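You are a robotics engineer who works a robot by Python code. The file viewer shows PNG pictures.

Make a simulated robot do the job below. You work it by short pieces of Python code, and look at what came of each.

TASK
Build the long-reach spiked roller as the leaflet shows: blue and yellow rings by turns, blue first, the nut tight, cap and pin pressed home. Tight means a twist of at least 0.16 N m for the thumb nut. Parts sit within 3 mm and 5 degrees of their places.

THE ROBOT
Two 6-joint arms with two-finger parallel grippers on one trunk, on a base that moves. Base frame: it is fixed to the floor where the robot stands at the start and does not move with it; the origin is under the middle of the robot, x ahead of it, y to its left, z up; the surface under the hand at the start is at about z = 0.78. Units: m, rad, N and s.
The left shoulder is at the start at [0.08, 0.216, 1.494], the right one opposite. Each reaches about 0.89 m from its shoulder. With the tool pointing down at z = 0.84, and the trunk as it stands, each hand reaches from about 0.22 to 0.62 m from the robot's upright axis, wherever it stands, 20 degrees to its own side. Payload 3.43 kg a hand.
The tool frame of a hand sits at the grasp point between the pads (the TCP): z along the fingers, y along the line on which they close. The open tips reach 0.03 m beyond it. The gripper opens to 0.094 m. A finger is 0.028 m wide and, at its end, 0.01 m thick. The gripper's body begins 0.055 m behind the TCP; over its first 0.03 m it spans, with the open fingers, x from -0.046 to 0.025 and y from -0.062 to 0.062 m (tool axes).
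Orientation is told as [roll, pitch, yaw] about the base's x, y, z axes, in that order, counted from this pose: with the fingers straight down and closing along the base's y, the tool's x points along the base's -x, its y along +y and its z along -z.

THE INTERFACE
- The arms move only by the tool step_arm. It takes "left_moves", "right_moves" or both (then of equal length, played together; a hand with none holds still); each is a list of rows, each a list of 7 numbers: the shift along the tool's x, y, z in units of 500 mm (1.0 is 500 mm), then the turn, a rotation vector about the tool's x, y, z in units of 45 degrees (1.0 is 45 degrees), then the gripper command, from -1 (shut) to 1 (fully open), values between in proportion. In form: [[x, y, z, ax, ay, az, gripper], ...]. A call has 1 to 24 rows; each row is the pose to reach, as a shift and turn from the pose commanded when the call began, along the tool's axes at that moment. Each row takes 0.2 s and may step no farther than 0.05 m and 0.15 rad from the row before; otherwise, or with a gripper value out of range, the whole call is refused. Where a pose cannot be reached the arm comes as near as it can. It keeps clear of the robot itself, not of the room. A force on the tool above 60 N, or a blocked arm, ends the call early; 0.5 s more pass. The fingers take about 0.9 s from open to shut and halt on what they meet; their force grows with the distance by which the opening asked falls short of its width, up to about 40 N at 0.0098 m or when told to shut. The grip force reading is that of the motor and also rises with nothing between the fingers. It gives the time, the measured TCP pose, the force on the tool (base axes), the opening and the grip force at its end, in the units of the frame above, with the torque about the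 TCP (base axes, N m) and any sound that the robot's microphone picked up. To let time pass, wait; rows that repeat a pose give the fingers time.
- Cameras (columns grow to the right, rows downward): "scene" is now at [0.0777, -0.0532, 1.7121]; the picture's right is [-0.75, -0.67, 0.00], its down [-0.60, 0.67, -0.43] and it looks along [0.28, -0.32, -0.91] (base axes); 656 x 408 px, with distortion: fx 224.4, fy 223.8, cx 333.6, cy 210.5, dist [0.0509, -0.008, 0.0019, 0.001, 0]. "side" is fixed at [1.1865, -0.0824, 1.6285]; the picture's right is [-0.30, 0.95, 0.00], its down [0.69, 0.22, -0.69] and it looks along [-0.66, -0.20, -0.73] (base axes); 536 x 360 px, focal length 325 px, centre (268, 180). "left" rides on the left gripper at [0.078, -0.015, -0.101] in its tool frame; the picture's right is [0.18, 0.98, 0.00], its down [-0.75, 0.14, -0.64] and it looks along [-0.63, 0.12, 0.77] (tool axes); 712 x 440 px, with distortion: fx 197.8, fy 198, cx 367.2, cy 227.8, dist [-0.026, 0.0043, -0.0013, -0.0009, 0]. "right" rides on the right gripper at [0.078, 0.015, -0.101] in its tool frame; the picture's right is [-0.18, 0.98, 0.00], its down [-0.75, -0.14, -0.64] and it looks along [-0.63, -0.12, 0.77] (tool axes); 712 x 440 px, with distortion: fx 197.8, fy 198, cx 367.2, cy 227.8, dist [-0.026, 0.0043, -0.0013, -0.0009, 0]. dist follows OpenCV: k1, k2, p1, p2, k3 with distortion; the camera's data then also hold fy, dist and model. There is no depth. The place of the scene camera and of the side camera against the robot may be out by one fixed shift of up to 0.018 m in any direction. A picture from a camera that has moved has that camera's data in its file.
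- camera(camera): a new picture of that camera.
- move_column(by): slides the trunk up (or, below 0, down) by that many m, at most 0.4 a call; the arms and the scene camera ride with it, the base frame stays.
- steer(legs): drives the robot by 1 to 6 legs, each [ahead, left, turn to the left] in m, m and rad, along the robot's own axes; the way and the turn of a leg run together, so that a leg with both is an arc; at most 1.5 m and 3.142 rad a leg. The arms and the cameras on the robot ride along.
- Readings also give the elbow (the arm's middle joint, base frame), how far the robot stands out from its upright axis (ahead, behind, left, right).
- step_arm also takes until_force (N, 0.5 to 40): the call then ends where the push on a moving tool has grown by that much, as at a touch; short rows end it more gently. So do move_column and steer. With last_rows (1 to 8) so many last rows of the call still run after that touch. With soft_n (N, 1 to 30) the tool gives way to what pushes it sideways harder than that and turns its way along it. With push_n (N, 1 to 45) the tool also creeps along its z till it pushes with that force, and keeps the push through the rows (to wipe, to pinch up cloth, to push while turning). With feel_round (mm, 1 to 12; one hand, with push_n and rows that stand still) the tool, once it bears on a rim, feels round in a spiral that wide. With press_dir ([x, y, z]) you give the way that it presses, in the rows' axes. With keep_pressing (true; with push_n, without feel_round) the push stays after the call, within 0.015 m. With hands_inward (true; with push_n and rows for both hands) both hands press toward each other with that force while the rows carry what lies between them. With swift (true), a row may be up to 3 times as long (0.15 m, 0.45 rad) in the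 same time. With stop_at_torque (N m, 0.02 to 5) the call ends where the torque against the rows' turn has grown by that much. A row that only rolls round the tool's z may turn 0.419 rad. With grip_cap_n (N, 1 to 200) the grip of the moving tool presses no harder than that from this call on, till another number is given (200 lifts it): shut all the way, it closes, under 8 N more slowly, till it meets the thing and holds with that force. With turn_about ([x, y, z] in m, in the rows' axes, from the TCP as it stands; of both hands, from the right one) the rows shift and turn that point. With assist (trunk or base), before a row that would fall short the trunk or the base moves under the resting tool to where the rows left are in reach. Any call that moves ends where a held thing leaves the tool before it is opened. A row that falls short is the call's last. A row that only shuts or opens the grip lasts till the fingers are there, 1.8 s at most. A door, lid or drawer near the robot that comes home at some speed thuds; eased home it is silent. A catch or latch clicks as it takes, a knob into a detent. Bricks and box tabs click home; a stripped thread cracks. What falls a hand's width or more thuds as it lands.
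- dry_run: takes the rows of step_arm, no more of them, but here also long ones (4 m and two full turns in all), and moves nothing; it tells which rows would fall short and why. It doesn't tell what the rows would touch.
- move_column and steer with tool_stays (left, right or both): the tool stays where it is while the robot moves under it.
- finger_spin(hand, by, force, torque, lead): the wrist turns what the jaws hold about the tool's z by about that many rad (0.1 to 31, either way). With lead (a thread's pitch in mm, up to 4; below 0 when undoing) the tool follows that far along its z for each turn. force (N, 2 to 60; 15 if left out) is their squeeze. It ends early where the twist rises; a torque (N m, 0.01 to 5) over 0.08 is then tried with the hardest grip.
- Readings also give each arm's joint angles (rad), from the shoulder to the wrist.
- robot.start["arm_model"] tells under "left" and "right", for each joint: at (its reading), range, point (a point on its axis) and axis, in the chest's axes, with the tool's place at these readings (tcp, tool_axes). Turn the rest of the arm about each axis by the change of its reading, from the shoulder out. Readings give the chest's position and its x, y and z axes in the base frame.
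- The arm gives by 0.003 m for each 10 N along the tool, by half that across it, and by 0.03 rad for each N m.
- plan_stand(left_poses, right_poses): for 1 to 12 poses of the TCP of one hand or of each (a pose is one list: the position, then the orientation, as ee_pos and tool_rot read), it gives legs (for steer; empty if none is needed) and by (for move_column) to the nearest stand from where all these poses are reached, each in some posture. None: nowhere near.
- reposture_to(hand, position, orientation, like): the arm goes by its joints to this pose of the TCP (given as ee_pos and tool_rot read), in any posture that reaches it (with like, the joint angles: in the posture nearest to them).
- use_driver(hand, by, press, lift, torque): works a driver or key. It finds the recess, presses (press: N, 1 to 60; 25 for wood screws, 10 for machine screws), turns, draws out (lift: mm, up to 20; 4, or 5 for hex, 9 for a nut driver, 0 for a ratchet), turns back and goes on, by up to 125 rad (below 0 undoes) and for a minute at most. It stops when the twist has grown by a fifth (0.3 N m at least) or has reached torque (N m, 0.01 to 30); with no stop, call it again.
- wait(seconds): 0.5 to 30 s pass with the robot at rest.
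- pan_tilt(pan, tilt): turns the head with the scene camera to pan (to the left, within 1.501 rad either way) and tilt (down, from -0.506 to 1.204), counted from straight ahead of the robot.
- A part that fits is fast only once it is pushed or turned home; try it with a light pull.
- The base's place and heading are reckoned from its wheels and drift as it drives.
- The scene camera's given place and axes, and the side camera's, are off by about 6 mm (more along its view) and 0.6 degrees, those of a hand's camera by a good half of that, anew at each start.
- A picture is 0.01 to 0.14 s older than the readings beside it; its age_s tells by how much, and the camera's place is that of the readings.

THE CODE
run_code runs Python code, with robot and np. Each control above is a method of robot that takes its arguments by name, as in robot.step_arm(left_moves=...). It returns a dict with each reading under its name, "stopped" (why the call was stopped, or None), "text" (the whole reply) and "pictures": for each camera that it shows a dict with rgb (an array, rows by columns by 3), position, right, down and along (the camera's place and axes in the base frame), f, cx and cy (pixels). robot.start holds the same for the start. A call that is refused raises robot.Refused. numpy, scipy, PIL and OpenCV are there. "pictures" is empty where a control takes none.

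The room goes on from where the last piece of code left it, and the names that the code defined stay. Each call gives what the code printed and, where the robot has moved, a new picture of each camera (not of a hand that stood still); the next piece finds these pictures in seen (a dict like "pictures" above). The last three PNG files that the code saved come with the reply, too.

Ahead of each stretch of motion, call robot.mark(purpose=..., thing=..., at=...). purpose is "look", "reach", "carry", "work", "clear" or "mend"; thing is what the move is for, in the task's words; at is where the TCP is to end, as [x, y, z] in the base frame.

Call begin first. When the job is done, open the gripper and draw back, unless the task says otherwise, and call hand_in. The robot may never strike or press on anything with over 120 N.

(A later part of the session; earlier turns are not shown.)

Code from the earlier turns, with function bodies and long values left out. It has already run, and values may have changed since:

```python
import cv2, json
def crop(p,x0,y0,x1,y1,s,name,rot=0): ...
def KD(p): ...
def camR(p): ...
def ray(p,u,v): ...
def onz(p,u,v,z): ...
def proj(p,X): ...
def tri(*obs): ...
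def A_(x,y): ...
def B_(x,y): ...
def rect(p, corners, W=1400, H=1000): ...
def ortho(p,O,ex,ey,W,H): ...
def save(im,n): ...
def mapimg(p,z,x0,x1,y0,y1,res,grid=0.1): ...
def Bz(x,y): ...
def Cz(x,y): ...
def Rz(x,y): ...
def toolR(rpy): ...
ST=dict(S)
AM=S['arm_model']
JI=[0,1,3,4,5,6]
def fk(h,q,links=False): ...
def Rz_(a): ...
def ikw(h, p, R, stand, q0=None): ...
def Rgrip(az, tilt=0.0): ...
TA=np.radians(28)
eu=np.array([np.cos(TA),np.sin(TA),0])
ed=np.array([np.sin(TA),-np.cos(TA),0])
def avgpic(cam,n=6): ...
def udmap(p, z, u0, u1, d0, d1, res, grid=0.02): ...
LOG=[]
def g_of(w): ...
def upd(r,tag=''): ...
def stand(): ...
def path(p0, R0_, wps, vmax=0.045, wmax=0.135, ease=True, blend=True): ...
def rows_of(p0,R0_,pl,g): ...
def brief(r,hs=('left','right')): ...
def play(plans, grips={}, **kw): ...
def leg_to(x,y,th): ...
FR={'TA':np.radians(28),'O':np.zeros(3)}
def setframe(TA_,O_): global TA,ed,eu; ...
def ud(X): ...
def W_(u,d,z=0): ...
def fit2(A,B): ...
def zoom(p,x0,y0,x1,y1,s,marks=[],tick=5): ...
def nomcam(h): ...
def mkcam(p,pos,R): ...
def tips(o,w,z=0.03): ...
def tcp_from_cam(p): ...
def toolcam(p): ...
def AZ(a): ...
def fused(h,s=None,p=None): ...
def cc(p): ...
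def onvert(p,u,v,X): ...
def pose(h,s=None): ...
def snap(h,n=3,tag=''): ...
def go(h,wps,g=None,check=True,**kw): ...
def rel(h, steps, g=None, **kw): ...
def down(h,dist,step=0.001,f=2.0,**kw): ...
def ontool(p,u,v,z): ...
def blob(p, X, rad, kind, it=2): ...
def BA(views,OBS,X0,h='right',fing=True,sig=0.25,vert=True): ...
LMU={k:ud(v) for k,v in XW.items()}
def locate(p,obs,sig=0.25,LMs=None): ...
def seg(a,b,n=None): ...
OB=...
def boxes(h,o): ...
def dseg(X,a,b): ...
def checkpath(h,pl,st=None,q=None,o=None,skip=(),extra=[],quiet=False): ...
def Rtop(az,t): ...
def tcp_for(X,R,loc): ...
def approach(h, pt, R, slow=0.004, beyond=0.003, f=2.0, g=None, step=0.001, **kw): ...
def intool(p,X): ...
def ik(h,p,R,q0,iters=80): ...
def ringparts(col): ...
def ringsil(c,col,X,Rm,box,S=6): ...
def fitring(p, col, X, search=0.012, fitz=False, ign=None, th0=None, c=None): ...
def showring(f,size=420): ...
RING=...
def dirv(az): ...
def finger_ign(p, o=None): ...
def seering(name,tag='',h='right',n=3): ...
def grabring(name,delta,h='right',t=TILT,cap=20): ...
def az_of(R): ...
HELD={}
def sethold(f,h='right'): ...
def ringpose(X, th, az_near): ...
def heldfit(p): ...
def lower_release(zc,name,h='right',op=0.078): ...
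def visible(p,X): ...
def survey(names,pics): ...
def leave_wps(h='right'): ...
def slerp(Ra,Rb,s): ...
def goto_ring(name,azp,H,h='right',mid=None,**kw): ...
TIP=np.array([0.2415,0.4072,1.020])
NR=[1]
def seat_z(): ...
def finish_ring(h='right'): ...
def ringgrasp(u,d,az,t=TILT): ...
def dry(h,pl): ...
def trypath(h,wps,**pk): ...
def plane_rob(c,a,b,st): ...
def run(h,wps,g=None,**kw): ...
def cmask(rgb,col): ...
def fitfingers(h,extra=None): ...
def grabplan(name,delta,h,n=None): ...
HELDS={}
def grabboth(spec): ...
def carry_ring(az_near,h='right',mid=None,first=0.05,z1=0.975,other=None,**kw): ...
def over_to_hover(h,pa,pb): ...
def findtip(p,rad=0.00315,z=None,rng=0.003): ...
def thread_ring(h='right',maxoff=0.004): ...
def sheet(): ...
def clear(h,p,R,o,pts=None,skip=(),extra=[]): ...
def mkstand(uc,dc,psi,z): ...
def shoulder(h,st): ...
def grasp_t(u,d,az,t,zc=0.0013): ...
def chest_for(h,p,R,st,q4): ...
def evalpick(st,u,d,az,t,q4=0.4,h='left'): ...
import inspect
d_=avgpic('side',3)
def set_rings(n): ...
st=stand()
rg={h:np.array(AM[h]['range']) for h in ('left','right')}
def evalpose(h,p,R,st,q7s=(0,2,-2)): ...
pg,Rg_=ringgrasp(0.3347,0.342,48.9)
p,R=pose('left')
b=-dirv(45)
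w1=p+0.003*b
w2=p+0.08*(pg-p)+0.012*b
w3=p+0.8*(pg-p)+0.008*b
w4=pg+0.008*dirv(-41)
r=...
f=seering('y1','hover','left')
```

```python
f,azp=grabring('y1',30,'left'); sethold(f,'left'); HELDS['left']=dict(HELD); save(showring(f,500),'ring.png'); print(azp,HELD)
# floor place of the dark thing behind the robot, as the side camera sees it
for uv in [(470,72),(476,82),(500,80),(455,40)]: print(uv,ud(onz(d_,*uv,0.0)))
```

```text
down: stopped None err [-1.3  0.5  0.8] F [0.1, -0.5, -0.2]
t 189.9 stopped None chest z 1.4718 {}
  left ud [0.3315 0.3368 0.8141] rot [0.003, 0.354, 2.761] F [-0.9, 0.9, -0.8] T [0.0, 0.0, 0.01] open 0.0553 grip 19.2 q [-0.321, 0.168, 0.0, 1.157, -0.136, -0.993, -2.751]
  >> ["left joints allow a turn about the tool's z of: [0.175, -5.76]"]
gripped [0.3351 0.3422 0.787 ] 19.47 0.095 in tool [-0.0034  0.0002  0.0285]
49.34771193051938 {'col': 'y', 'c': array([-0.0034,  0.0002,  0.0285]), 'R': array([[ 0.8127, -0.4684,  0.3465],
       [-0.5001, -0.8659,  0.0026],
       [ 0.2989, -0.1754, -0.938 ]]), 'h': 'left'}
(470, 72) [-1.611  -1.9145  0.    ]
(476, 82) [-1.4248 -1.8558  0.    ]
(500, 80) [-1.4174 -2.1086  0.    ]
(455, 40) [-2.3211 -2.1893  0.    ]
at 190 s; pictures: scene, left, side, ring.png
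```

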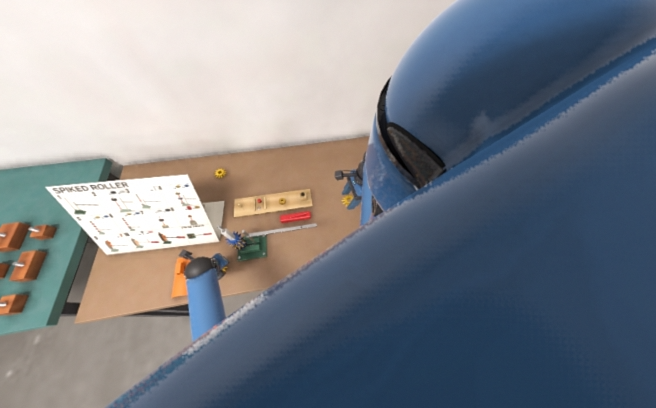

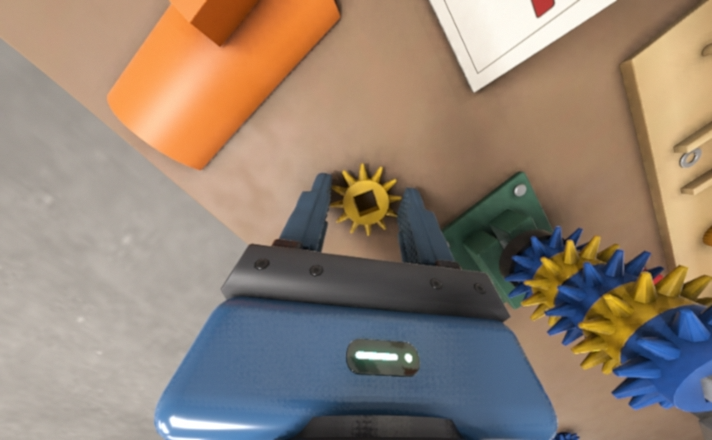

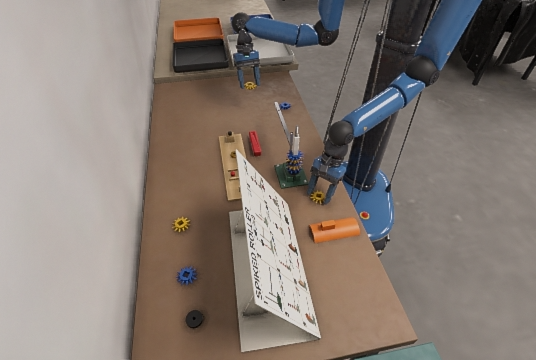

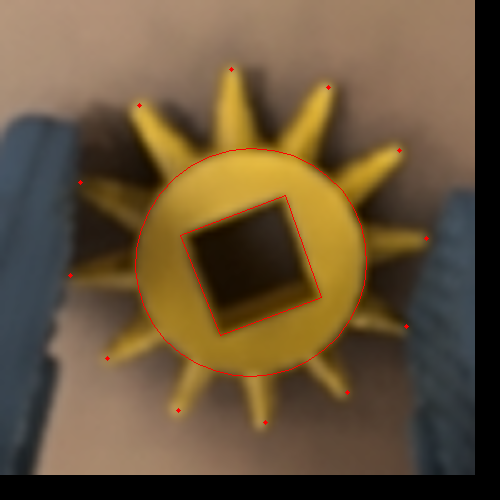

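```python
p,R=pose('left'); pk=W_(0.47,0.19,1.02); Rk=Rtop(5,20)
plL=run('left',[(p+[0,0,0.05]+0.008*dirv(-41),R),(W_(0.39,0.28,0.94),slerp(R,Rk,0.35)),(pk,Rk)],dry=True,mincl=0.008)
carry_ring(0,'right',mid=((-0.08,0.50),(0.17,0.44)),first=0,other={'left':plL})
brief(ST)
```

```text
left rows 9 err 0.0000 margin [1.55 1.21 0.66 2.63 0.28 0.21] end q [ 0.07  0.09  0.    1.91 -0.23 -1.73 -2.49] {'rings': (0.023, 'body')}
right rows 13 err 0.0000 margin [0.97 1.05 0.51 2.5  0.1  0.34] end q [-0.33  0.25  0.    1.84  0.18 -1.79  2.66] {'axle': (0.027, 'tip')}
over: offset [0.5 0.6 0. ] tip [0.2411 0.4068 1.02  ] score 0.88 ring th -0.0 rms 0.179 shift in hand [0.1 0.1 0. ]
t 194.3 stopped None chest z 1.4718 {'heard': 'thud'}
  left ud [0.4719 0.1895 1.0207] rot [-0.006, 0.346, -2.753] F [0.5, 0.8, 0.1] T [0.01, 0.0, -0.02] open 0.0553 grip 18.9 q [0.072, 0.098, 0.0, 1.906, -0.232, -1.737, -2.494]
  right ud [0.2354 0.406  1.0252] rot [0.003, 0.344, -2.658] F [0.2, 0.4, -0.5] T [0.02, 0.0, 0.02] open 0.0556 grip 19.8 q [-0.332, 0.209, 0.0, 1.775, 0.175, -1.684, 2.642]
  >> ["right joints allow a turn about the tool's z of: [0.349, -5.585]"]
at 194 s; pictures: scene, right, left, side, over.png
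```

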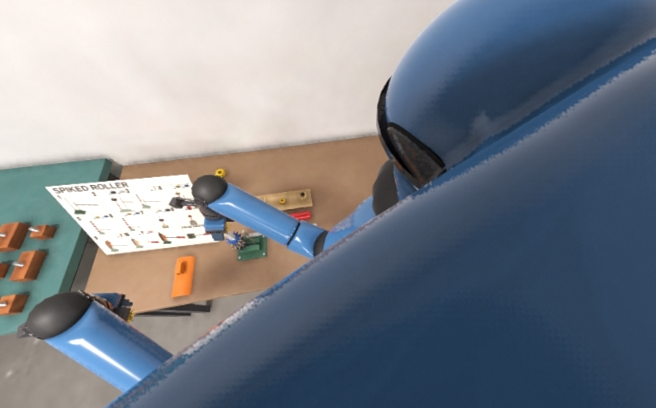

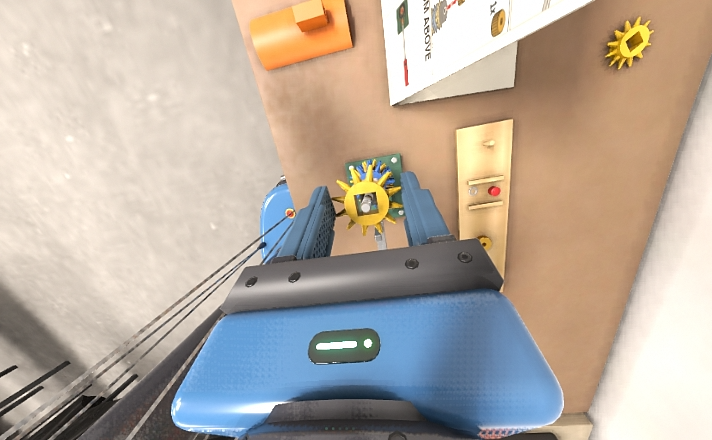

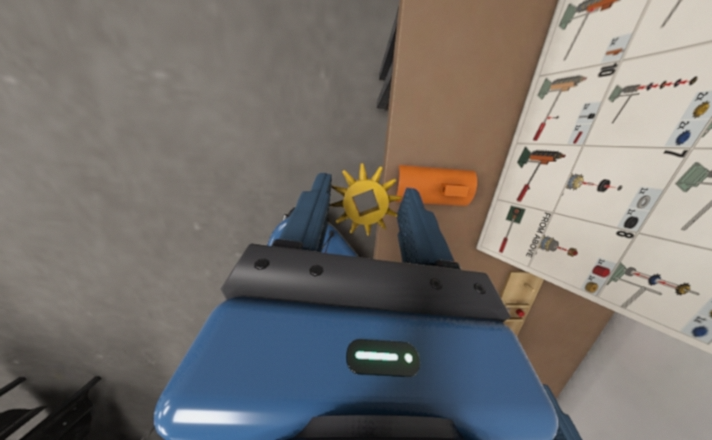

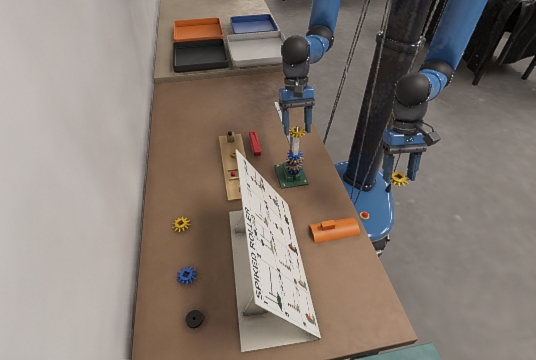

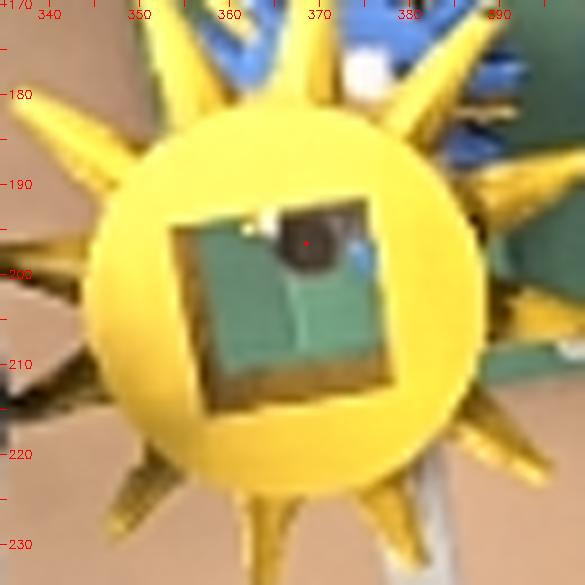

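```python
print([(t,l['time'],l.get('heard')) for t,l in LOG[-8:]])
ST.pop('heard',None)
ok,im=thread_ring('right')
if ok:
    f,im2=finish_ring('right'); save(im2,'seat.png'); set_rings(NR[0])
```

```text
[('rel', 180.9, None), ('rel', 182.8, None), ('rel', 183.6, None), ('play', 186.7, None), ('play', 188.3, None), ('rel', 189.9, None), ('play', 193.0, None), ('rel', 194.3, None)]
hover: offset [0.78 0.37 0.  ] score 0.94 ring th 0.17 z 0.9976
probe: None ring z 0.9787 [-0.4, 0.2, -0.5] [0.0, -0.03, 0.02]
lowered to [0.2411 0.4058 0.9441] None [1.1, 0.4, 0.3]
released None 0.0777
seated 6 [0.2417 0.4073 0.9175] th -0.49 rms 0.224
at 200 s; pictures: scene, right, side, hover.png, seat.png
```

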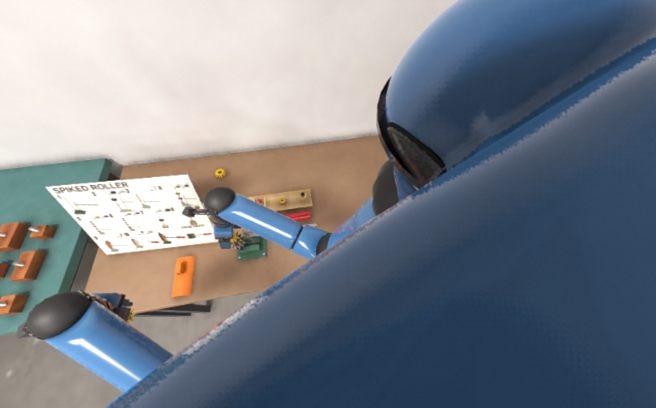

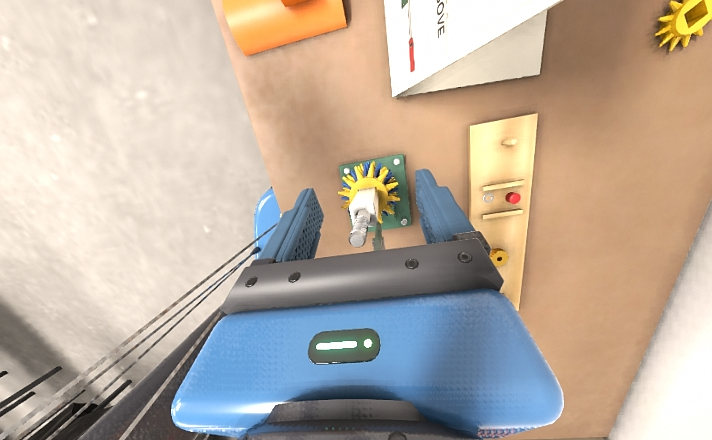

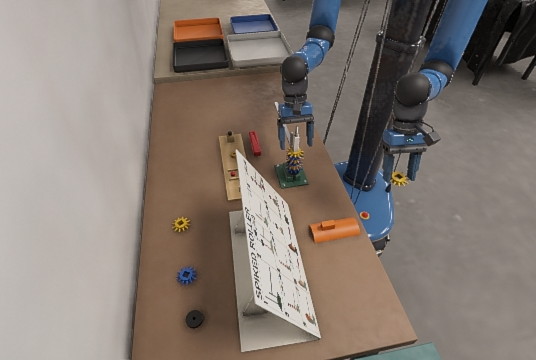

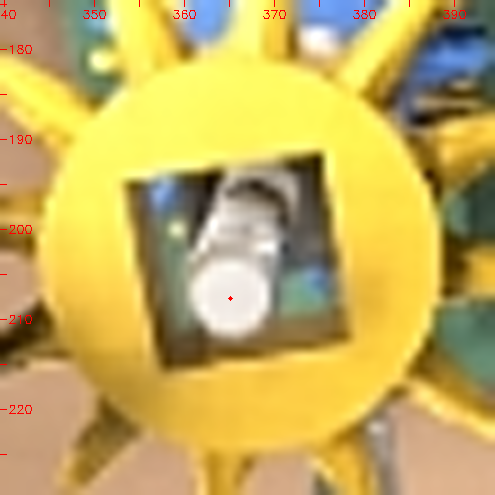

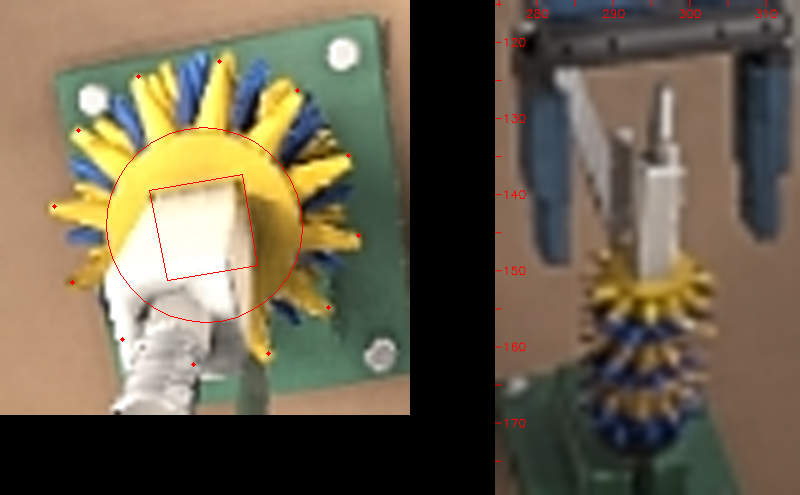

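```python
def xfer(p,R,sa,sb):
    # pose that rides with the robot from stand sa to stand sb
    Q=Rz_(sb[2]-sa[2]); o=lambda s:np.array([s[0],s[1],s[3]])
    return o(sb)+Q@(np.array(p)-o(sa)),Q@R
def arc(sa,leg,n=20):
    out=[]
    for s in np.linspace(0,1,n+1):
        a=leg[2]*s; V=np.array([[np.sin(a)/a,-(1-np.cos(a))/a],[(1-np.cos(a))/a,np.sin(a)/a]]) if abs(a)>1e-6 else np.eye(2)
        xy=sa[:2]+Rz_(sa[2])[:2,:2]@V@(np.array(leg[:2])*s); out.append(np.array([xy[0],xy[1],sa[2]+a,sa[3]]))
    return out
def drivecheck(leg,poses,sa=None):
    sa=stand() if sa is None else sa; A=arc(sa,leg)
    print('centre u,d range',np.min([ud(s[:2]) for s in A],0),np.max([ud(s[:2]) for s in A],0))
    for h,(p,R,q0) in poses.items():
        cl={}
        for s in A:
            p_,R_=xfer(p,R,sa,s); q,e,pts=ikw(h,p_,R_,s,q0)
            for k,v in clear(h,p_,R_,0.078,pts).items(): cl[k]=min(cl.get(k,(9,'')),v)
        print(h,'ends',ud(p_),'az %.0f'%az_of(R_),q.round(2),{k:(round(float(v[0]),3),v[1]) for k,v in cl.items() if v[0]<0.1})
s1=stand(); sI=mkstand(0.22,-0.04,95,s1[3]); leg=leg_to(*sI[:3]); print(leg)
pg,Rg_=ringgrasp(-0.206,0.336,58); pw,Rw=xfer(pg+[0,0,0.15],Rg_,sI,s1); print(ud(pw),az_of(Rw))
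w=leave_wps('right'); p2,R=w[-1]; m1=p2+0.3*(pw-p2); m1[2]=1.06
plR=run('right',w+[(m1,slerp(R,Rw,0.3)),(pw,Rw)],mincl=0.008,dry=True)
qR=checkpath('right',plR,quiet=True)[-1][0]
drivecheck(leg,{'right':(pw,Rw,qR),'left':(*pose('left'),np.array(ST['left_joint angles']))})
for h,az in (('right',15),('left',30),('left',120)): print(h,az,evalpose(h,W_(TIP[0],TIP[1],1.072),Rtop(az,20),sI))
print(evalpose('right',pg,Rg_,sI))
```

```text
[0.06164321192662608, 0.29810327472110026, -0.7807911775286597]
[-0.1179  0.5552  0.9641] 13.263960846558028
right rows 13 err 0.0000 margin [1.18 1.12 0.47 2.52 0.13 0.36] end q [ 0.68 -0.01  0.    1.84  0.34 -1.74  1.89] {'axle': (0.019, 'body'), 'tube': (0.027, 'tip'), 'rings': (0.024, 'tip')}
centre u,d range [-0.0753 -0.0563] [ 0.22   -0.0106]
right ends [-0.2085  0.332   0.9641] az 58 [ 0.68 -0.01  0.    1.84  0.34 -1.74  1.89] {'bar': (0.069, 'tip')}
left ends [0.468  0.4871 1.0211] az 50 [ 0.07  0.1   0.    1.9  -0.23 -1.73 -2.5 ] {'leaflet': (0.035, 'tip')}
right 15 (np.float64(0.0), np.float64(-0.12139817236407224), [-0.53, 0.23, 0.0, 1.9, 0.28, -1.89, 2.4])
left 30 (np.float64(0.0422), np.float64(-0.0), [-0.58, 0.21, 0.0, 1.93, -0.42, -2.01, -1.66])
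left 120 (np.float64(0.0213), np.float64(-0.0), [-0.4, 0.02, 0.0, 2.17, 0.01, -1.84, 3.0])
(np.float64(0.0), np.float64(-0.7219571856753151), [0.68, 0.03, 0.0, 1.32, 0.35, -1.29, 1.72])
at 200 s; pictures: scene, side
```

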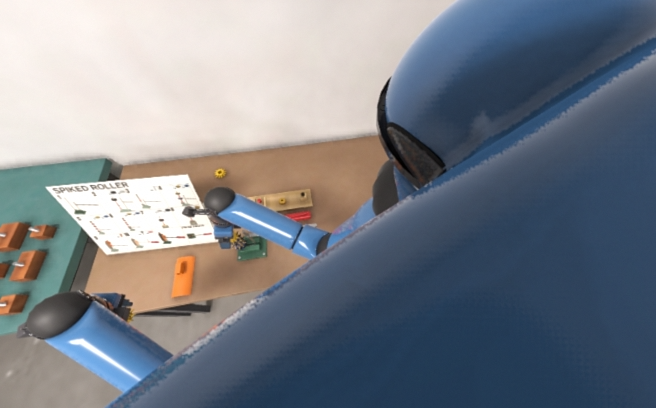

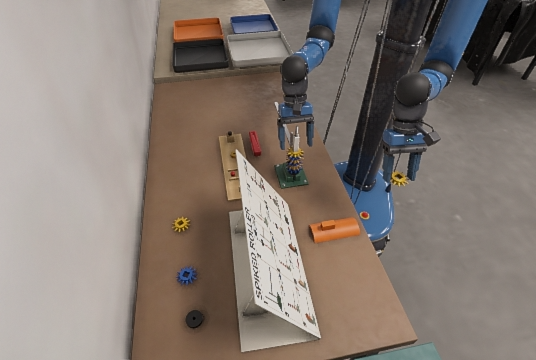

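```python
pg,Rg_=ringgrasp(-0.206,0.336,58)
for S in [(0.26,-0.10,92),(0.28,-0.12,95),(0.30,-0.12,100),(0.32,-0.08,105),(0.36,-0.06,110),(0.38,-0.04,112),(0.22,-0.13,85),(0.16,-0.10,75)]:
    for z in (1.472,1.505):
        s=mkstand(*S,z); o=[]
        for h,az in (('right',15),('left',30),('left',120)):
            e=min(evalpose(h,W_(TIP[0],TIP[1],1.072),Rtop(az,20),s,q7s=(q7,)) for q7 in ((2.3,) if h=='right' else (-1.7,-2.8))); o.append('%s%d e%.3f m%.2f'%(h[0],az,e[0],-e[1]))
        e=evalpose('right',pg,Rg_,s); pl_,Rl=xfer(*pose('left'),s1,s); q,e_,pts=ikw('left',pl_,Rl,s,np.array(ST['left_joint angles']))
        print(S,z,o,'b4',e[0],e[2],'left',ud(pl_).round(2),'%.3f'%clear('left',pl_,Rl,0.078,pts)['leaflet'][0])
```

```text
(0.26, -0.1, 92) 1.472 ['r15 e0.000 m0.12', 'l30 e0.011 m0.00', 'l120 e0.032 m0.00'] b4 0.0 [0.73, 0.23, 0.0, 1.06, 0.36, -1.23, 1.71] left [0.54 0.41 1.02] 0.099
(0.26, -0.1, 92) 1.505 ['r15 e0.000 m0.21', 'l30 e0.000 m0.05', 'l120 e0.032 m0.00'] b4 0.0 [0.73, 0.29, 0.0, 0.86, 0.38, -1.1, 1.65] left [0.54 0.41 1.05] 0.116
(0.28, -0.12, 95) 1.472 ['r15 e0.000 m0.14', 'l30 e0.005 m0.00', 'l120 e0.028 m0.00'] b4 0.0 [0.65, 0.36, 0.0, 0.88, 0.37, -1.16, 1.71] left [0.53 0.41 1.02] 0.106
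(0.28, -0.12, 95) 1.505 ['r15 e0.000 m0.23', 'l30 e0.000 m0.07', 'l120 e0.028 m0.00'] b4 0.0 [0.65, 0.45, 0.0, 0.6, 0.4, -1.0, 1.63] left [0.53 0.41 1.05] 0.122
(0.3, -0.12, 100) 1.472 ['r15 e0.000 m0.15', 'l30 e0.012 m0.00', 'l120 e0.021 m0.00'] b4 0.0 [0.56, 0.47, 0.0, 0.69, 0.38, -1.1, 1.68] left [0.5  0.43 1.02] 0.090
(0.3, -0.12, 100) 1.505 ['r15 e0.000 m0.24', 'l30 e0.000 m0.04', 'l120 e0.020 m0.00'] b4 0.0041 [0.56, 0.6, 0.0, 0.35, 0.43, -0.89, 1.58] left [0.5  0.43 1.05] 0.106
(0.32, -0.08, 105) 1.472 ['r15 e0.000 m0.11', 'l30 e0.036 m0.00', 'l120 e0.003 m0.00'] b4 0.0 [0.53, 0.46, 0.0, 0.71, 0.38, -1.12, 1.63] left [0.47 0.48 1.02] 0.043
(0.32, -0.08, 105) 1.505 ['r15 e0.000 m0.20', 'l30 e0.011 m0.00', 'l120 e0.002 m0.00'] b4 0.0128 [0.53, 0.62, 0.0, 0.3, 0.44, -0.88, 1.51] left [0.47 0.48 1.05] 0.059
(0.36, -0.06, 110) 1.472 ['r15 e0.000 m0.08', 'l30 e0.048 m0.00', 'l120 e0.000 m0.09'] b4 0.0 [0.5, 0.7, 0.0, 0.26, 0.43, -0.95, 1.48] left [0.46 0.51 1.02] 0.018
(0.36, -0.06, 110) 1.505 ['r15 e0.000 m0.16', 'l30 e0.021 m0.00', 'l120 e0.000 m0.10'] b4 0.0194 [0.49, 0.62, 0.0, 0.35, 0.41, -0.92, 1.51] left [0.46 0.51 1.05] 0.034
(0.38, -0.04, 112) 1.472 ['r15 e0.000 m0.05', 'l30 e0.057 m0.00', 'l120 e0.000 m0.15'] b4 0.0049 [0.51, 0.66, 0.0, 0.35, 0.41, -1.0, 1.47] left [0.46 0.54 1.02] 0.000
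(0.38, -0.04, 112) 1.505 ['r15 e0.000 m0.14', 'l30 e0.029 m0.00', 'l120 e0.000 m0.17'] b4 0.0237 [0.5, 0.62, 0.0, 0.35, 0.41, -0.92, 1.47] left [0.46 0.54 1.05] 0.016
(0.22, -0.13, 85) 1.472 ['r15 e0.000 m0.15', 'l30 e0.000 m0.05', 'l120 e0.053 m0.00'] b4 0.0 [0.79, 0.18, 0.0, 1.14, 0.35, -1.23, 1.77] left [0.56 0.35 1.02] 0.157
(0.22, -0.13, 85) 1.505 ['r15 e0.000 m0.24', 'l30 e0.000 m0.13', 'l120 e0.054 m0.00'] b4 0.0 [0.79, 0.23, 0.0, 0.95, 0.37, -1.1, 1.72] left [0.56 0.35 1.05] 0.173
(0.16, -0.1, 75) 1.472 ['r15 e0.000 m0.14', 'l30 e0.000 m0.06', 'l120 e0.074 m0.00'] b4 0.0 [1.0, -0.04, 0.0, 1.41, 0.35, -1.28, 1.76] left [0.57 0.31 1.02] 0.187
(0.16, -0.1, 75) 1.505 ['r15 e0.000 m0.23', 'l30 e0.000 m0.14', 'l120 e0.076 m0.00'] b4 0.0 [1.0, -0.01, 0.0, 1.25, 0.36, -1.17, 1.71] left [0.57 0.31 1.05] 0.204
at 200 s; pictures: none, as the robot has not moved
```

```python
robot.mark(purpose='clear',thing='yellow ring',at=list(pose('right')[0]+[0,0,0.095]))
r=upd(robot.move_column(by=0.033),'col'); print(r['chest position'],r['trunk travel left (down, up)'])
s1=stand(); sI=mkstand(0.23,-0.12,86,s1[3]); leg=leg_to(*sI[:3]); print(leg)
pg,Rg_=ringgrasp(-0.206,0.336,58); pw,Rw=xfer(pg+[0,0,0.14],Rg_,sI,s1); print(ud(pw),az_of(Rw))
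w=leave_wps('right'); p2,R=w[-1]; m1=p2+0.3*(pw-p2); m1[2]=1.06
plR=run('right',w+[(m1,slerp(R,Rw,0.3)),(pw,Rw)],mincl=0.008,dry=True)
qR=checkpath('right',plR,quiet=True)[-1][0]
drivecheck(leg,{'right':(pw,Rw,qR),'left':(*pose('left'),np.array(ST['left_joint angles']))})
```

```text
[-0.0723, -0.025, 1.5024] [-0.836, 0.004]
[0.011678742249969417, 0.3295676036520413, -0.62371154484917]
[-0.1672  0.6131  0.9541] 22.26396084655802
right rows 13 err 0.0000 margin [1.07 1.14 0.55 2.53 0.22 0.37] end q [ 0.8   0.12  0.    1.57  0.33 -1.58  1.87] {'axle': (0.033, 'tip'), 'tube': (0.029, 'tip')}
centre u,d range [-0.0752 -0.12  ] [ 0.23   -0.0099]
right ends [-0.2085  0.332   0.9541] az 58 [ 0.8   0.12  0.    1.57  0.33 -1.58  1.87] {'bar': (0.088, 'tip')}
left ends [0.5569 0.3616 1.0537] az 41 [ 0.07  0.1   0.    1.91 -0.23 -1.74 -2.5 ] {}
at 201 s; pictures: scene, right, left, side
```

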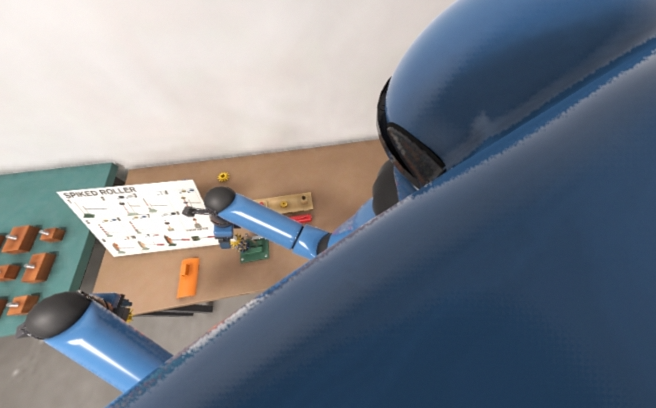

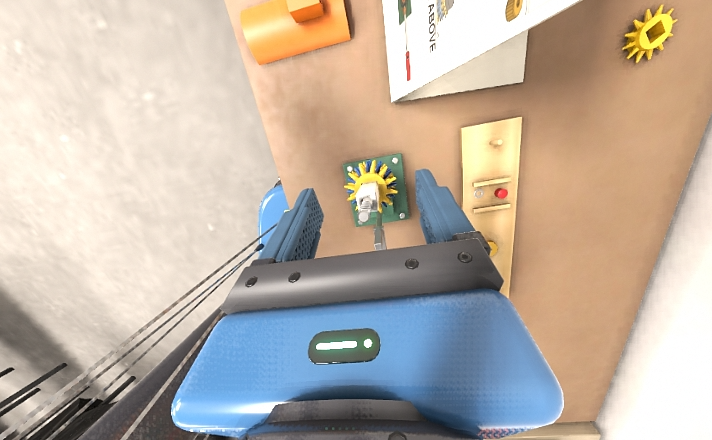

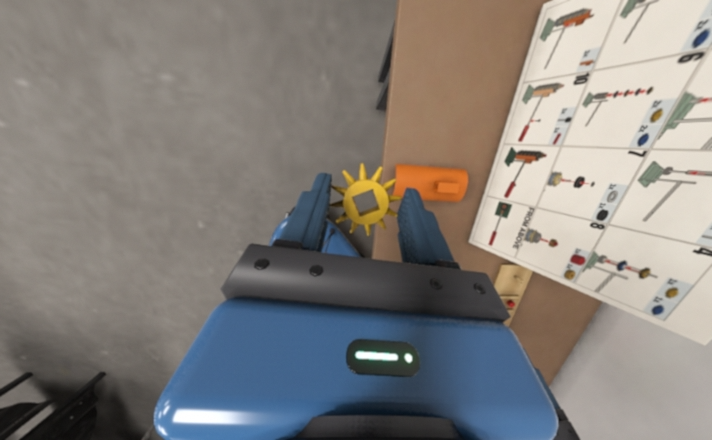

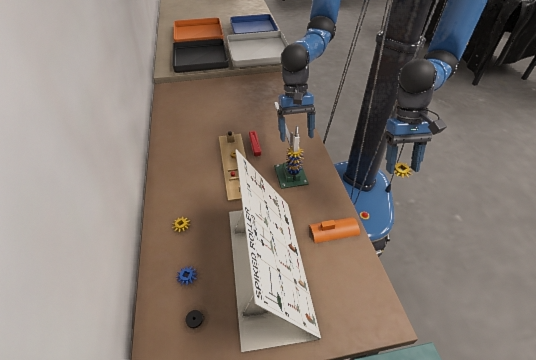

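```python
sc_before=avgpic('scene',4); sc_before['frame']=(FR['TA'],FR['O'].copy())
robot.mark(purpose='reach',thing='blue ring',at=list(pg))
r=play({'right':plR}); assert not r['stopped']
r=upd(robot.steer(legs=[leg]),'steer'); brief(r); print(r['robot x, y, heading'],sI)
pR=snap('right',3,'standI'); pL=snap('left',3,'standI')
def marks(p,names=None):
    c=cc(p); return [(proj(c,W_(*v)),(255,0,255),2) for k,v in LMU.items() if k in (names or ('s1','s2','s3','nut','tip','post'))]
save(zoom(pR,0,0,712,440,2,marks(pR)+[(proj(cc(pR),W_(-0.206,0.336,0.787)),(255,0,0),2)],tick=25),'R.png')
save(zoom(pL,0,0,712,440,2,marks(pL),tick=25),'L.png')
```

```text
t 206.5 stopped None chest z 1.5024 {}
  left ud [0.5556 0.3623 1.0528] rot [0.002, 0.349, 2.91] F [-0.2, -0.5, 0.1] T [0.01, 0.01, 0.01] open 0.0553 grip 18.8 q [0.072, 0.096, 0.0, 1.915, -0.23, -1.738, -2.494]
  right ud [-0.2056  0.3336  0.9532] rot [-0.001, 0.352, 2.61] F [1.2, 0.7, -0.5] T [-0.02, -0.01, -0.01] open 0.0777 grip 0.0 q [0.794, 0.113, 0.0, 1.571, 0.339, -1.581, 1.881]
[0.1475, 0.2111, -1.02] [ 0.1474  0.2137 -1.0203  1.5024]
at 207 s; pictures: scene, right, left, side, R.png, L.png
```

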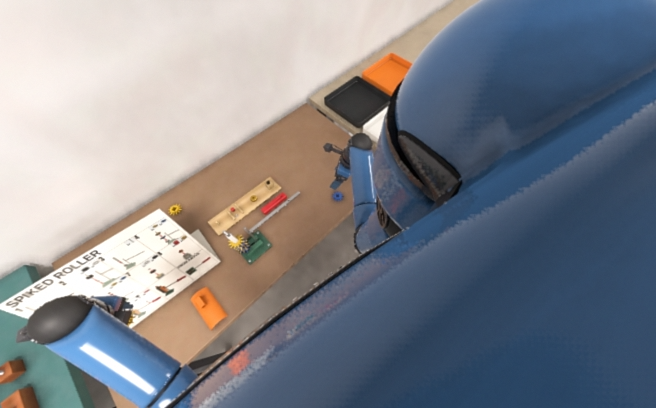

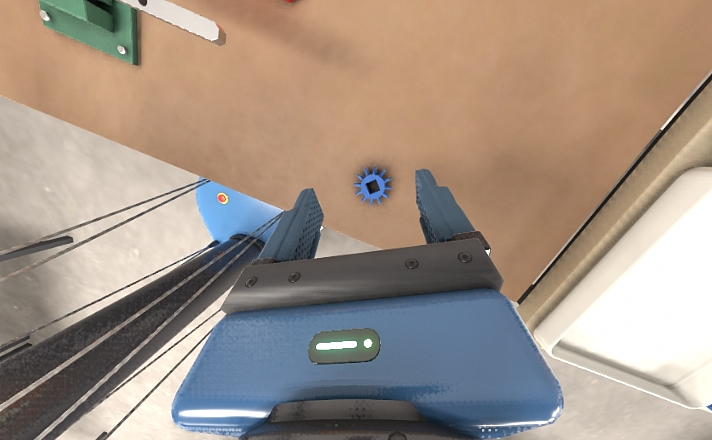

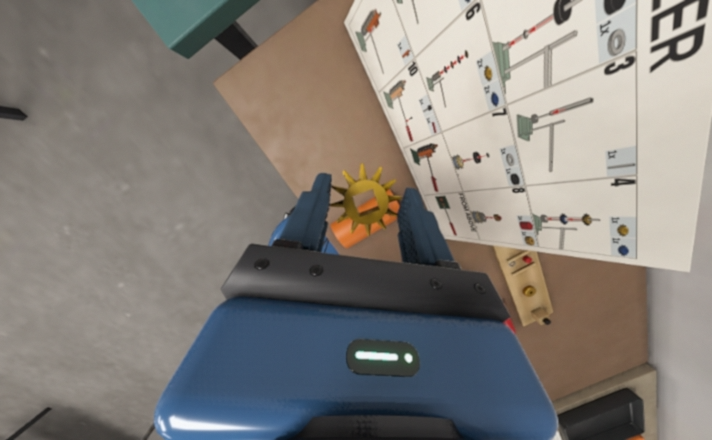

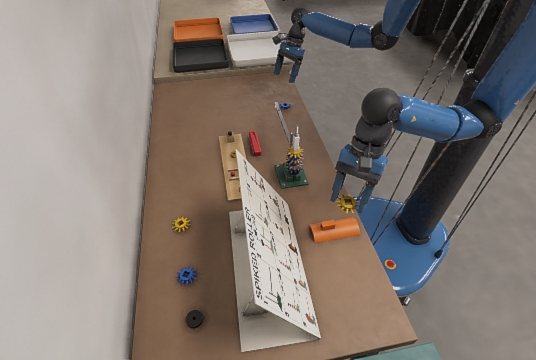

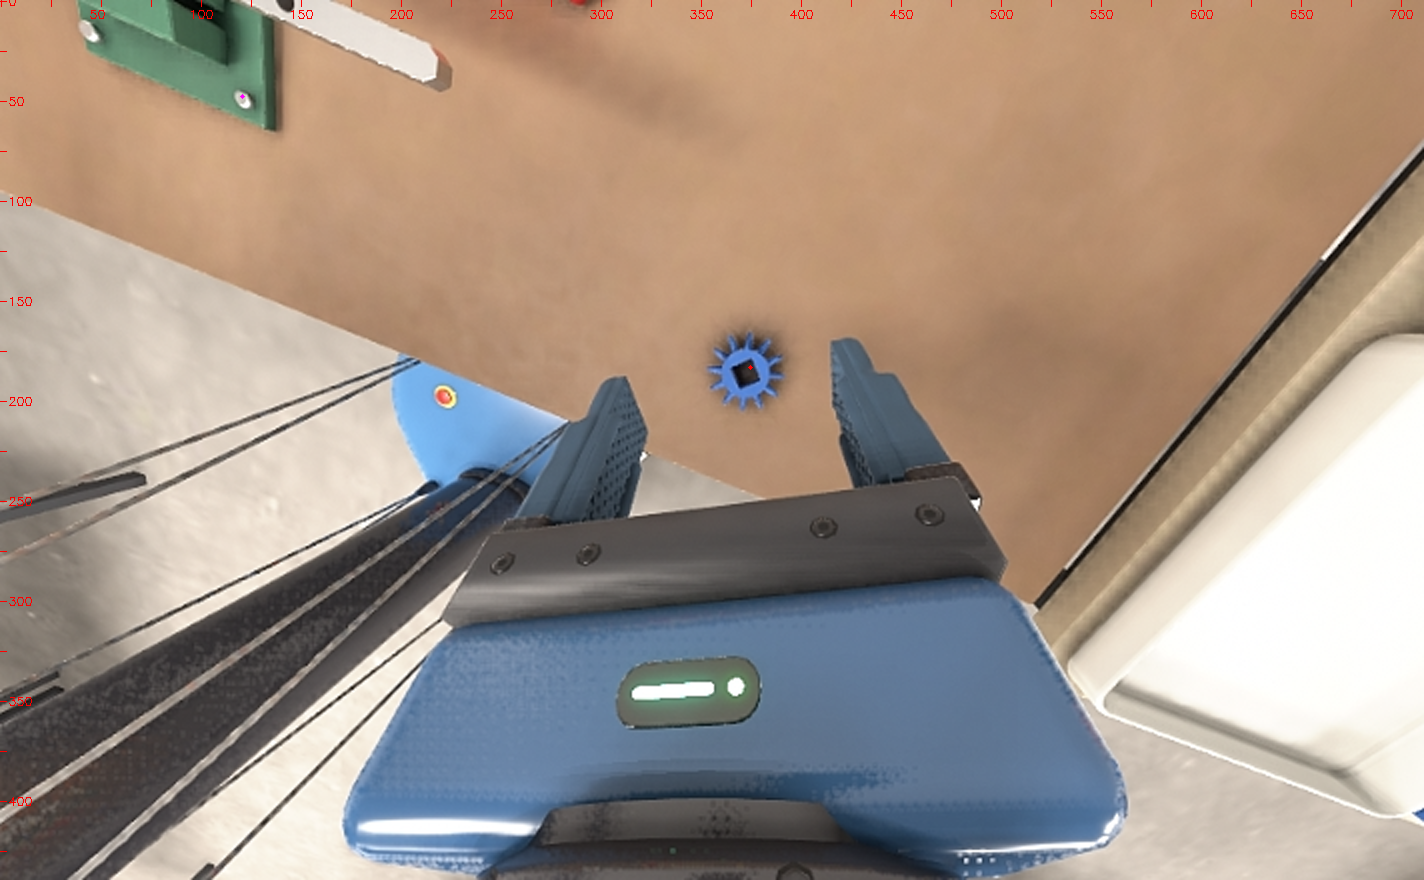

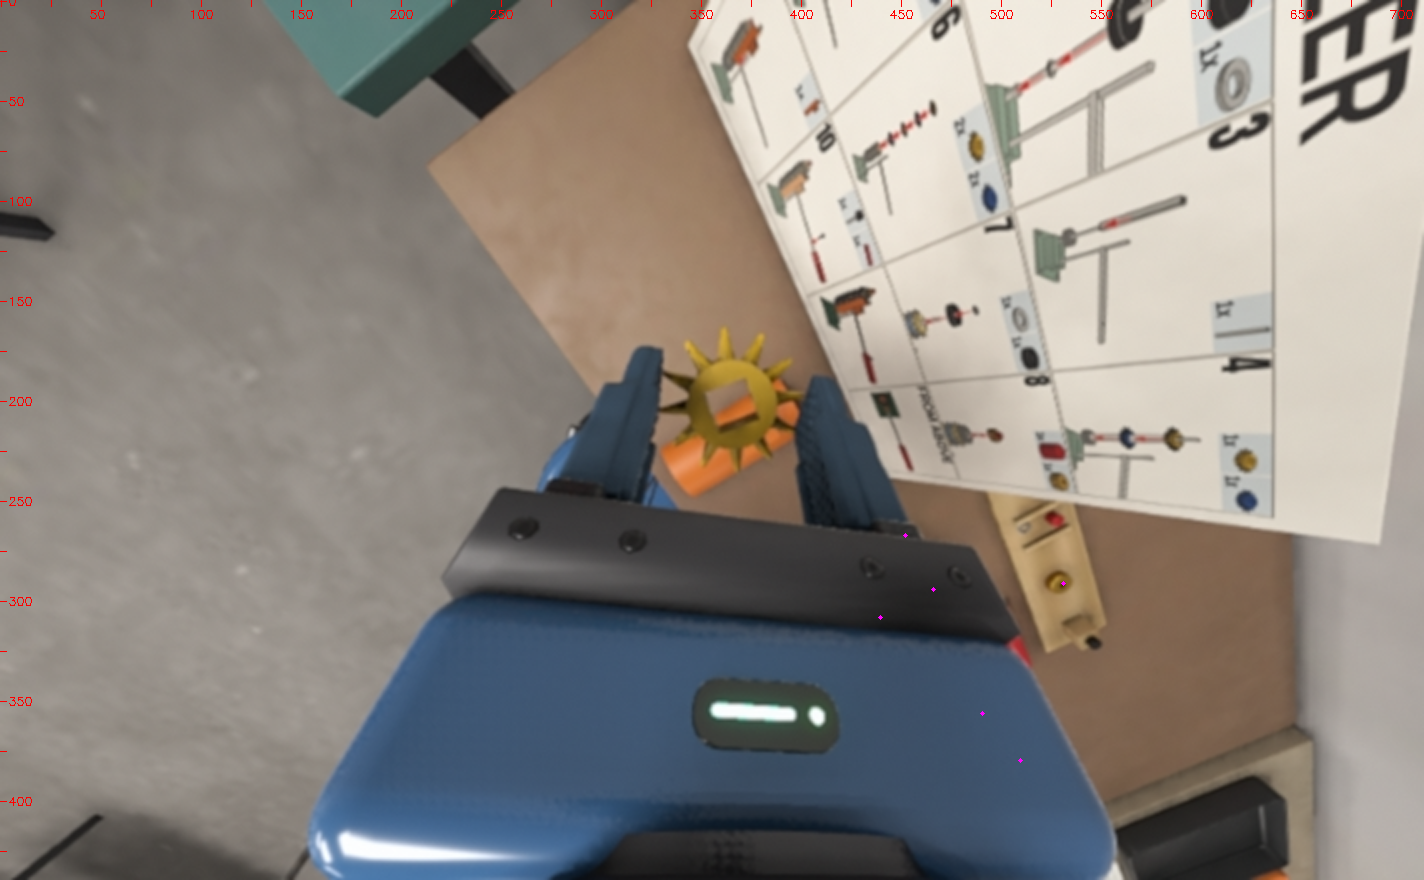

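```python
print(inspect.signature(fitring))
f=fitring(pR,'b',W_(-0.206,0.336,0.787),ign=finger_ign(pR)); print(ud(f['X']),f['th'],f['rms'])
uv=blob(pR,W_(*LMU['s2']),0.007,'white'); print('s2',uv,ud(onz(cc(pR),*uv,0.7904)),LMU['s2'])
uv=blob(pR,W_(0.262,0.369,0.7903),0.008,'white'); print('s4',uv,ud(onz(cc(pR),*uv,0.7904)))
save(np.hstack([showring(f,500),cv2.resize(zoom(pL,505,265,555,315,10,marks(pL)),(500,500))]),'ring.png')
sc=avgpic('scene',4)
A=udmap(sc_before,0.79,-0.05,0.55,0.22,0.7,0.001,0.05); B=udmap(sc,0.79,-0.05,0.55,0.22,0.7,0.001,0.05)
save(np.hstack([A,B]),'maps.png')
```

```text
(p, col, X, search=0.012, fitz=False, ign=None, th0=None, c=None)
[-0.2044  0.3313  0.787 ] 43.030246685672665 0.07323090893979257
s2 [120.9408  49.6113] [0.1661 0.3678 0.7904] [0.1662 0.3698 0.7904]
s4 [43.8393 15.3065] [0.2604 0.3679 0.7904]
at 207 s; pictures: ring.png, maps.png
```

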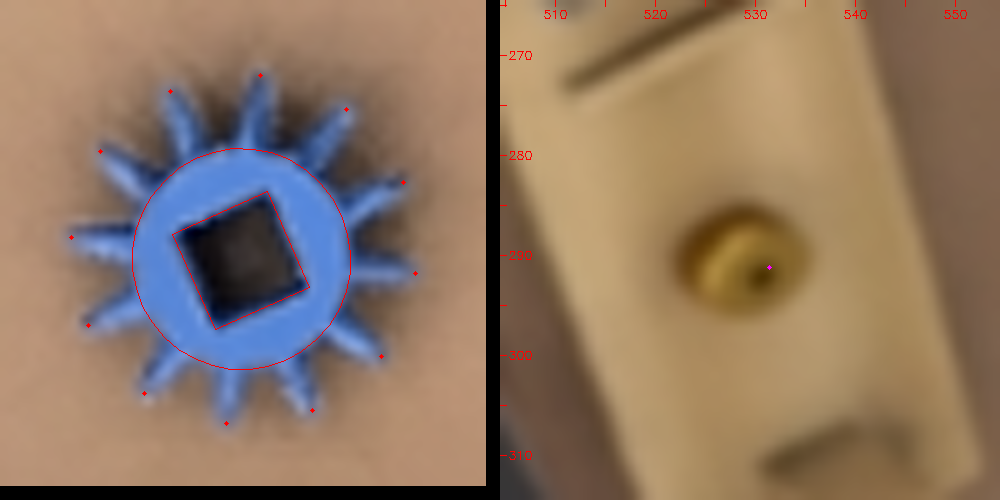

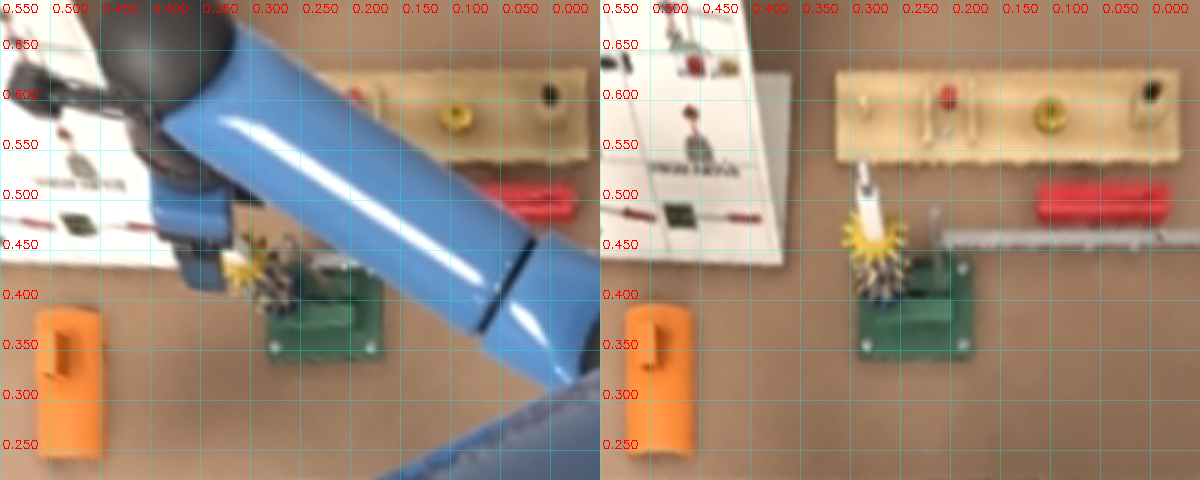

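```python
Xb=f['X'].copy(); setframe(TA,FR['O']-0.002*ed-0.0004*eu); U=ud(Xb); RING['b4']=('b',U[0],U[1],f['th'])
pg,Rg_=ringgrasp(U[0],U[1],f['th']+15)
robot.mark(purpose='reach',thing='blue ring',at=list(pg))
r=run('right',[(pg+[0,0,0.03],Rg_)],vmax=0.035); f=seering('b4','hover','right')
f,azp=grabring('b4',15,'right'); sethold(f,'right'); HELDS['right']=dict(HELD); save(showring(f,500),'ring.png'); print(azp)
```

```text
right rows 5 err 0.0000 margin [1.06 1.27 1.03 2.51 0.46 1.13] end q [ 0.81  0.17  0.    1.15  0.36 -1.24  1.74] {}
b4 [-0.2048  0.334   0.787 ] 43.2 0.054 tcp [-0.2088  0.3318  0.8445]
down: stopped None err [ 1.   1.6 -0.2] F [0.2, 0.6, -0.1]
t 211.6 stopped None chest z 1.5022 {}
  right ud [-0.2056  0.3289  0.8145] rot [-0.002, 0.344, 2.607] F [0.7, -0.1, 0.3] T [0.01, 0.01, 0.0] open 0.0554 grip 18.9 q [0.801, 0.202, 0.0, 1.007, 0.365, -1.138, 1.71]
  >> ["right joints allow a turn about the tool's z of: [1.222, -4.712]"]
gripped [-0.2035  0.3334  0.787 ] 43.0 0.057 in tool [-0.0046 -0.0002  0.0276]
58.19719495904246
at 212 s; pictures: scene, right, side, ring.png
```

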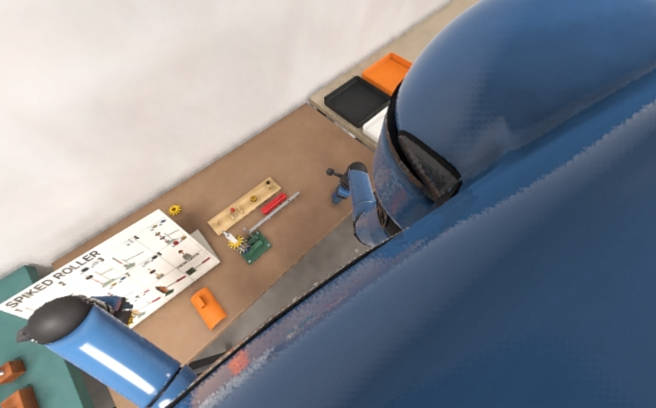

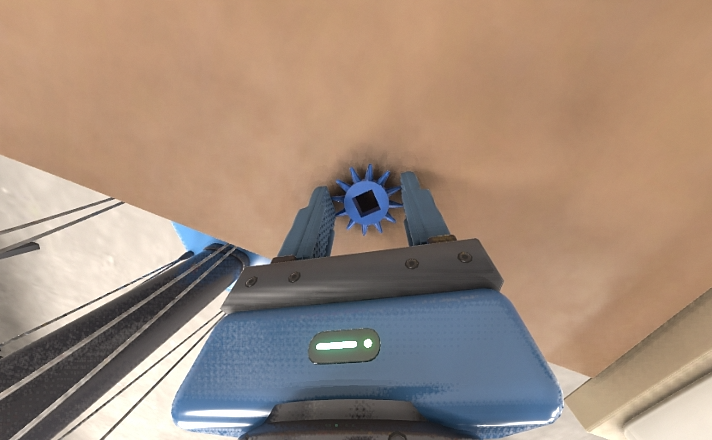

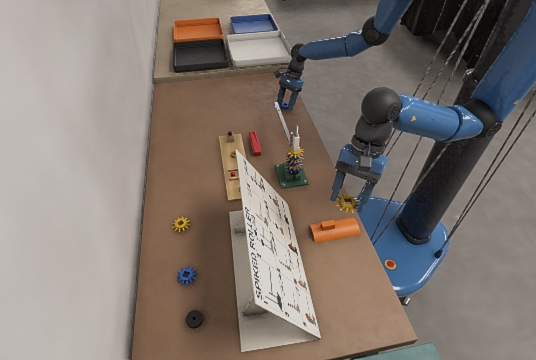

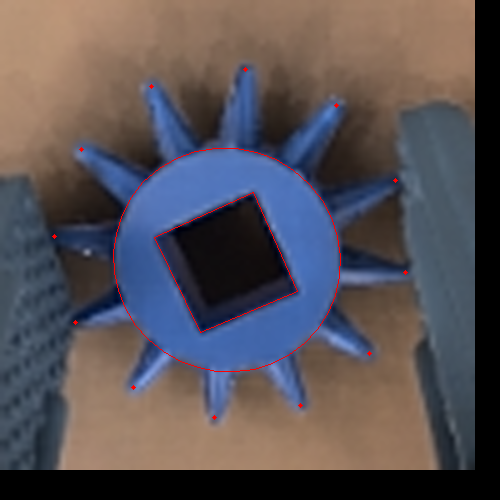

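```python
carry_ring(15,'right',mid=((-0.15,0.385),(0.16,0.43)),first=0.06,z1=1.0)
```

```text
right rows 16 err 0.0000 margin [1.07 1.26 0.79 2.5  0.15 0.72] end q [-0.28  0.27  0.    1.72  0.29 -1.78  2.28] {'axle': (0.026, 'tip')}
over: offset [2.5 3.5 0. ] tip [0.2459 0.4095 1.02  ] score 0.54 ring th -0.1 rms 0.123 shift in hand [0.  0.1 0. ]
Traceback (most recent call last):
  File "code96", line 1, in <module>
    carry_ring(15,'right',mid=((-0.15,0.385),(0.16,0.43)),first=0.06,z1=1.0)
    ~~~~~~~~~~^^^^^^^^^^^^^^^^^^^^^^^^^^^^^^^^^^^^^^^^^^^^^^^^^^^^^^^^^^^^^^
  File "code73", line 15, in carry_ring
    over_to_hover(h,pa,pb)
    ~~~~~~~~~~~~~^^^^^^^^^
  File "code73", line 20, in over_to_hover
    assert s>0.55 and np.linalg.norm(off)<0.0055 and f['rms']<0.25
           ^^^^^^^^^^^^^^^^^^^^^^^^^^^^^^^^^^^^^^^^^^^^^^^^^^^^^^^
AssertionError
at 215 s; pictures: scene, right, side, over.png
```

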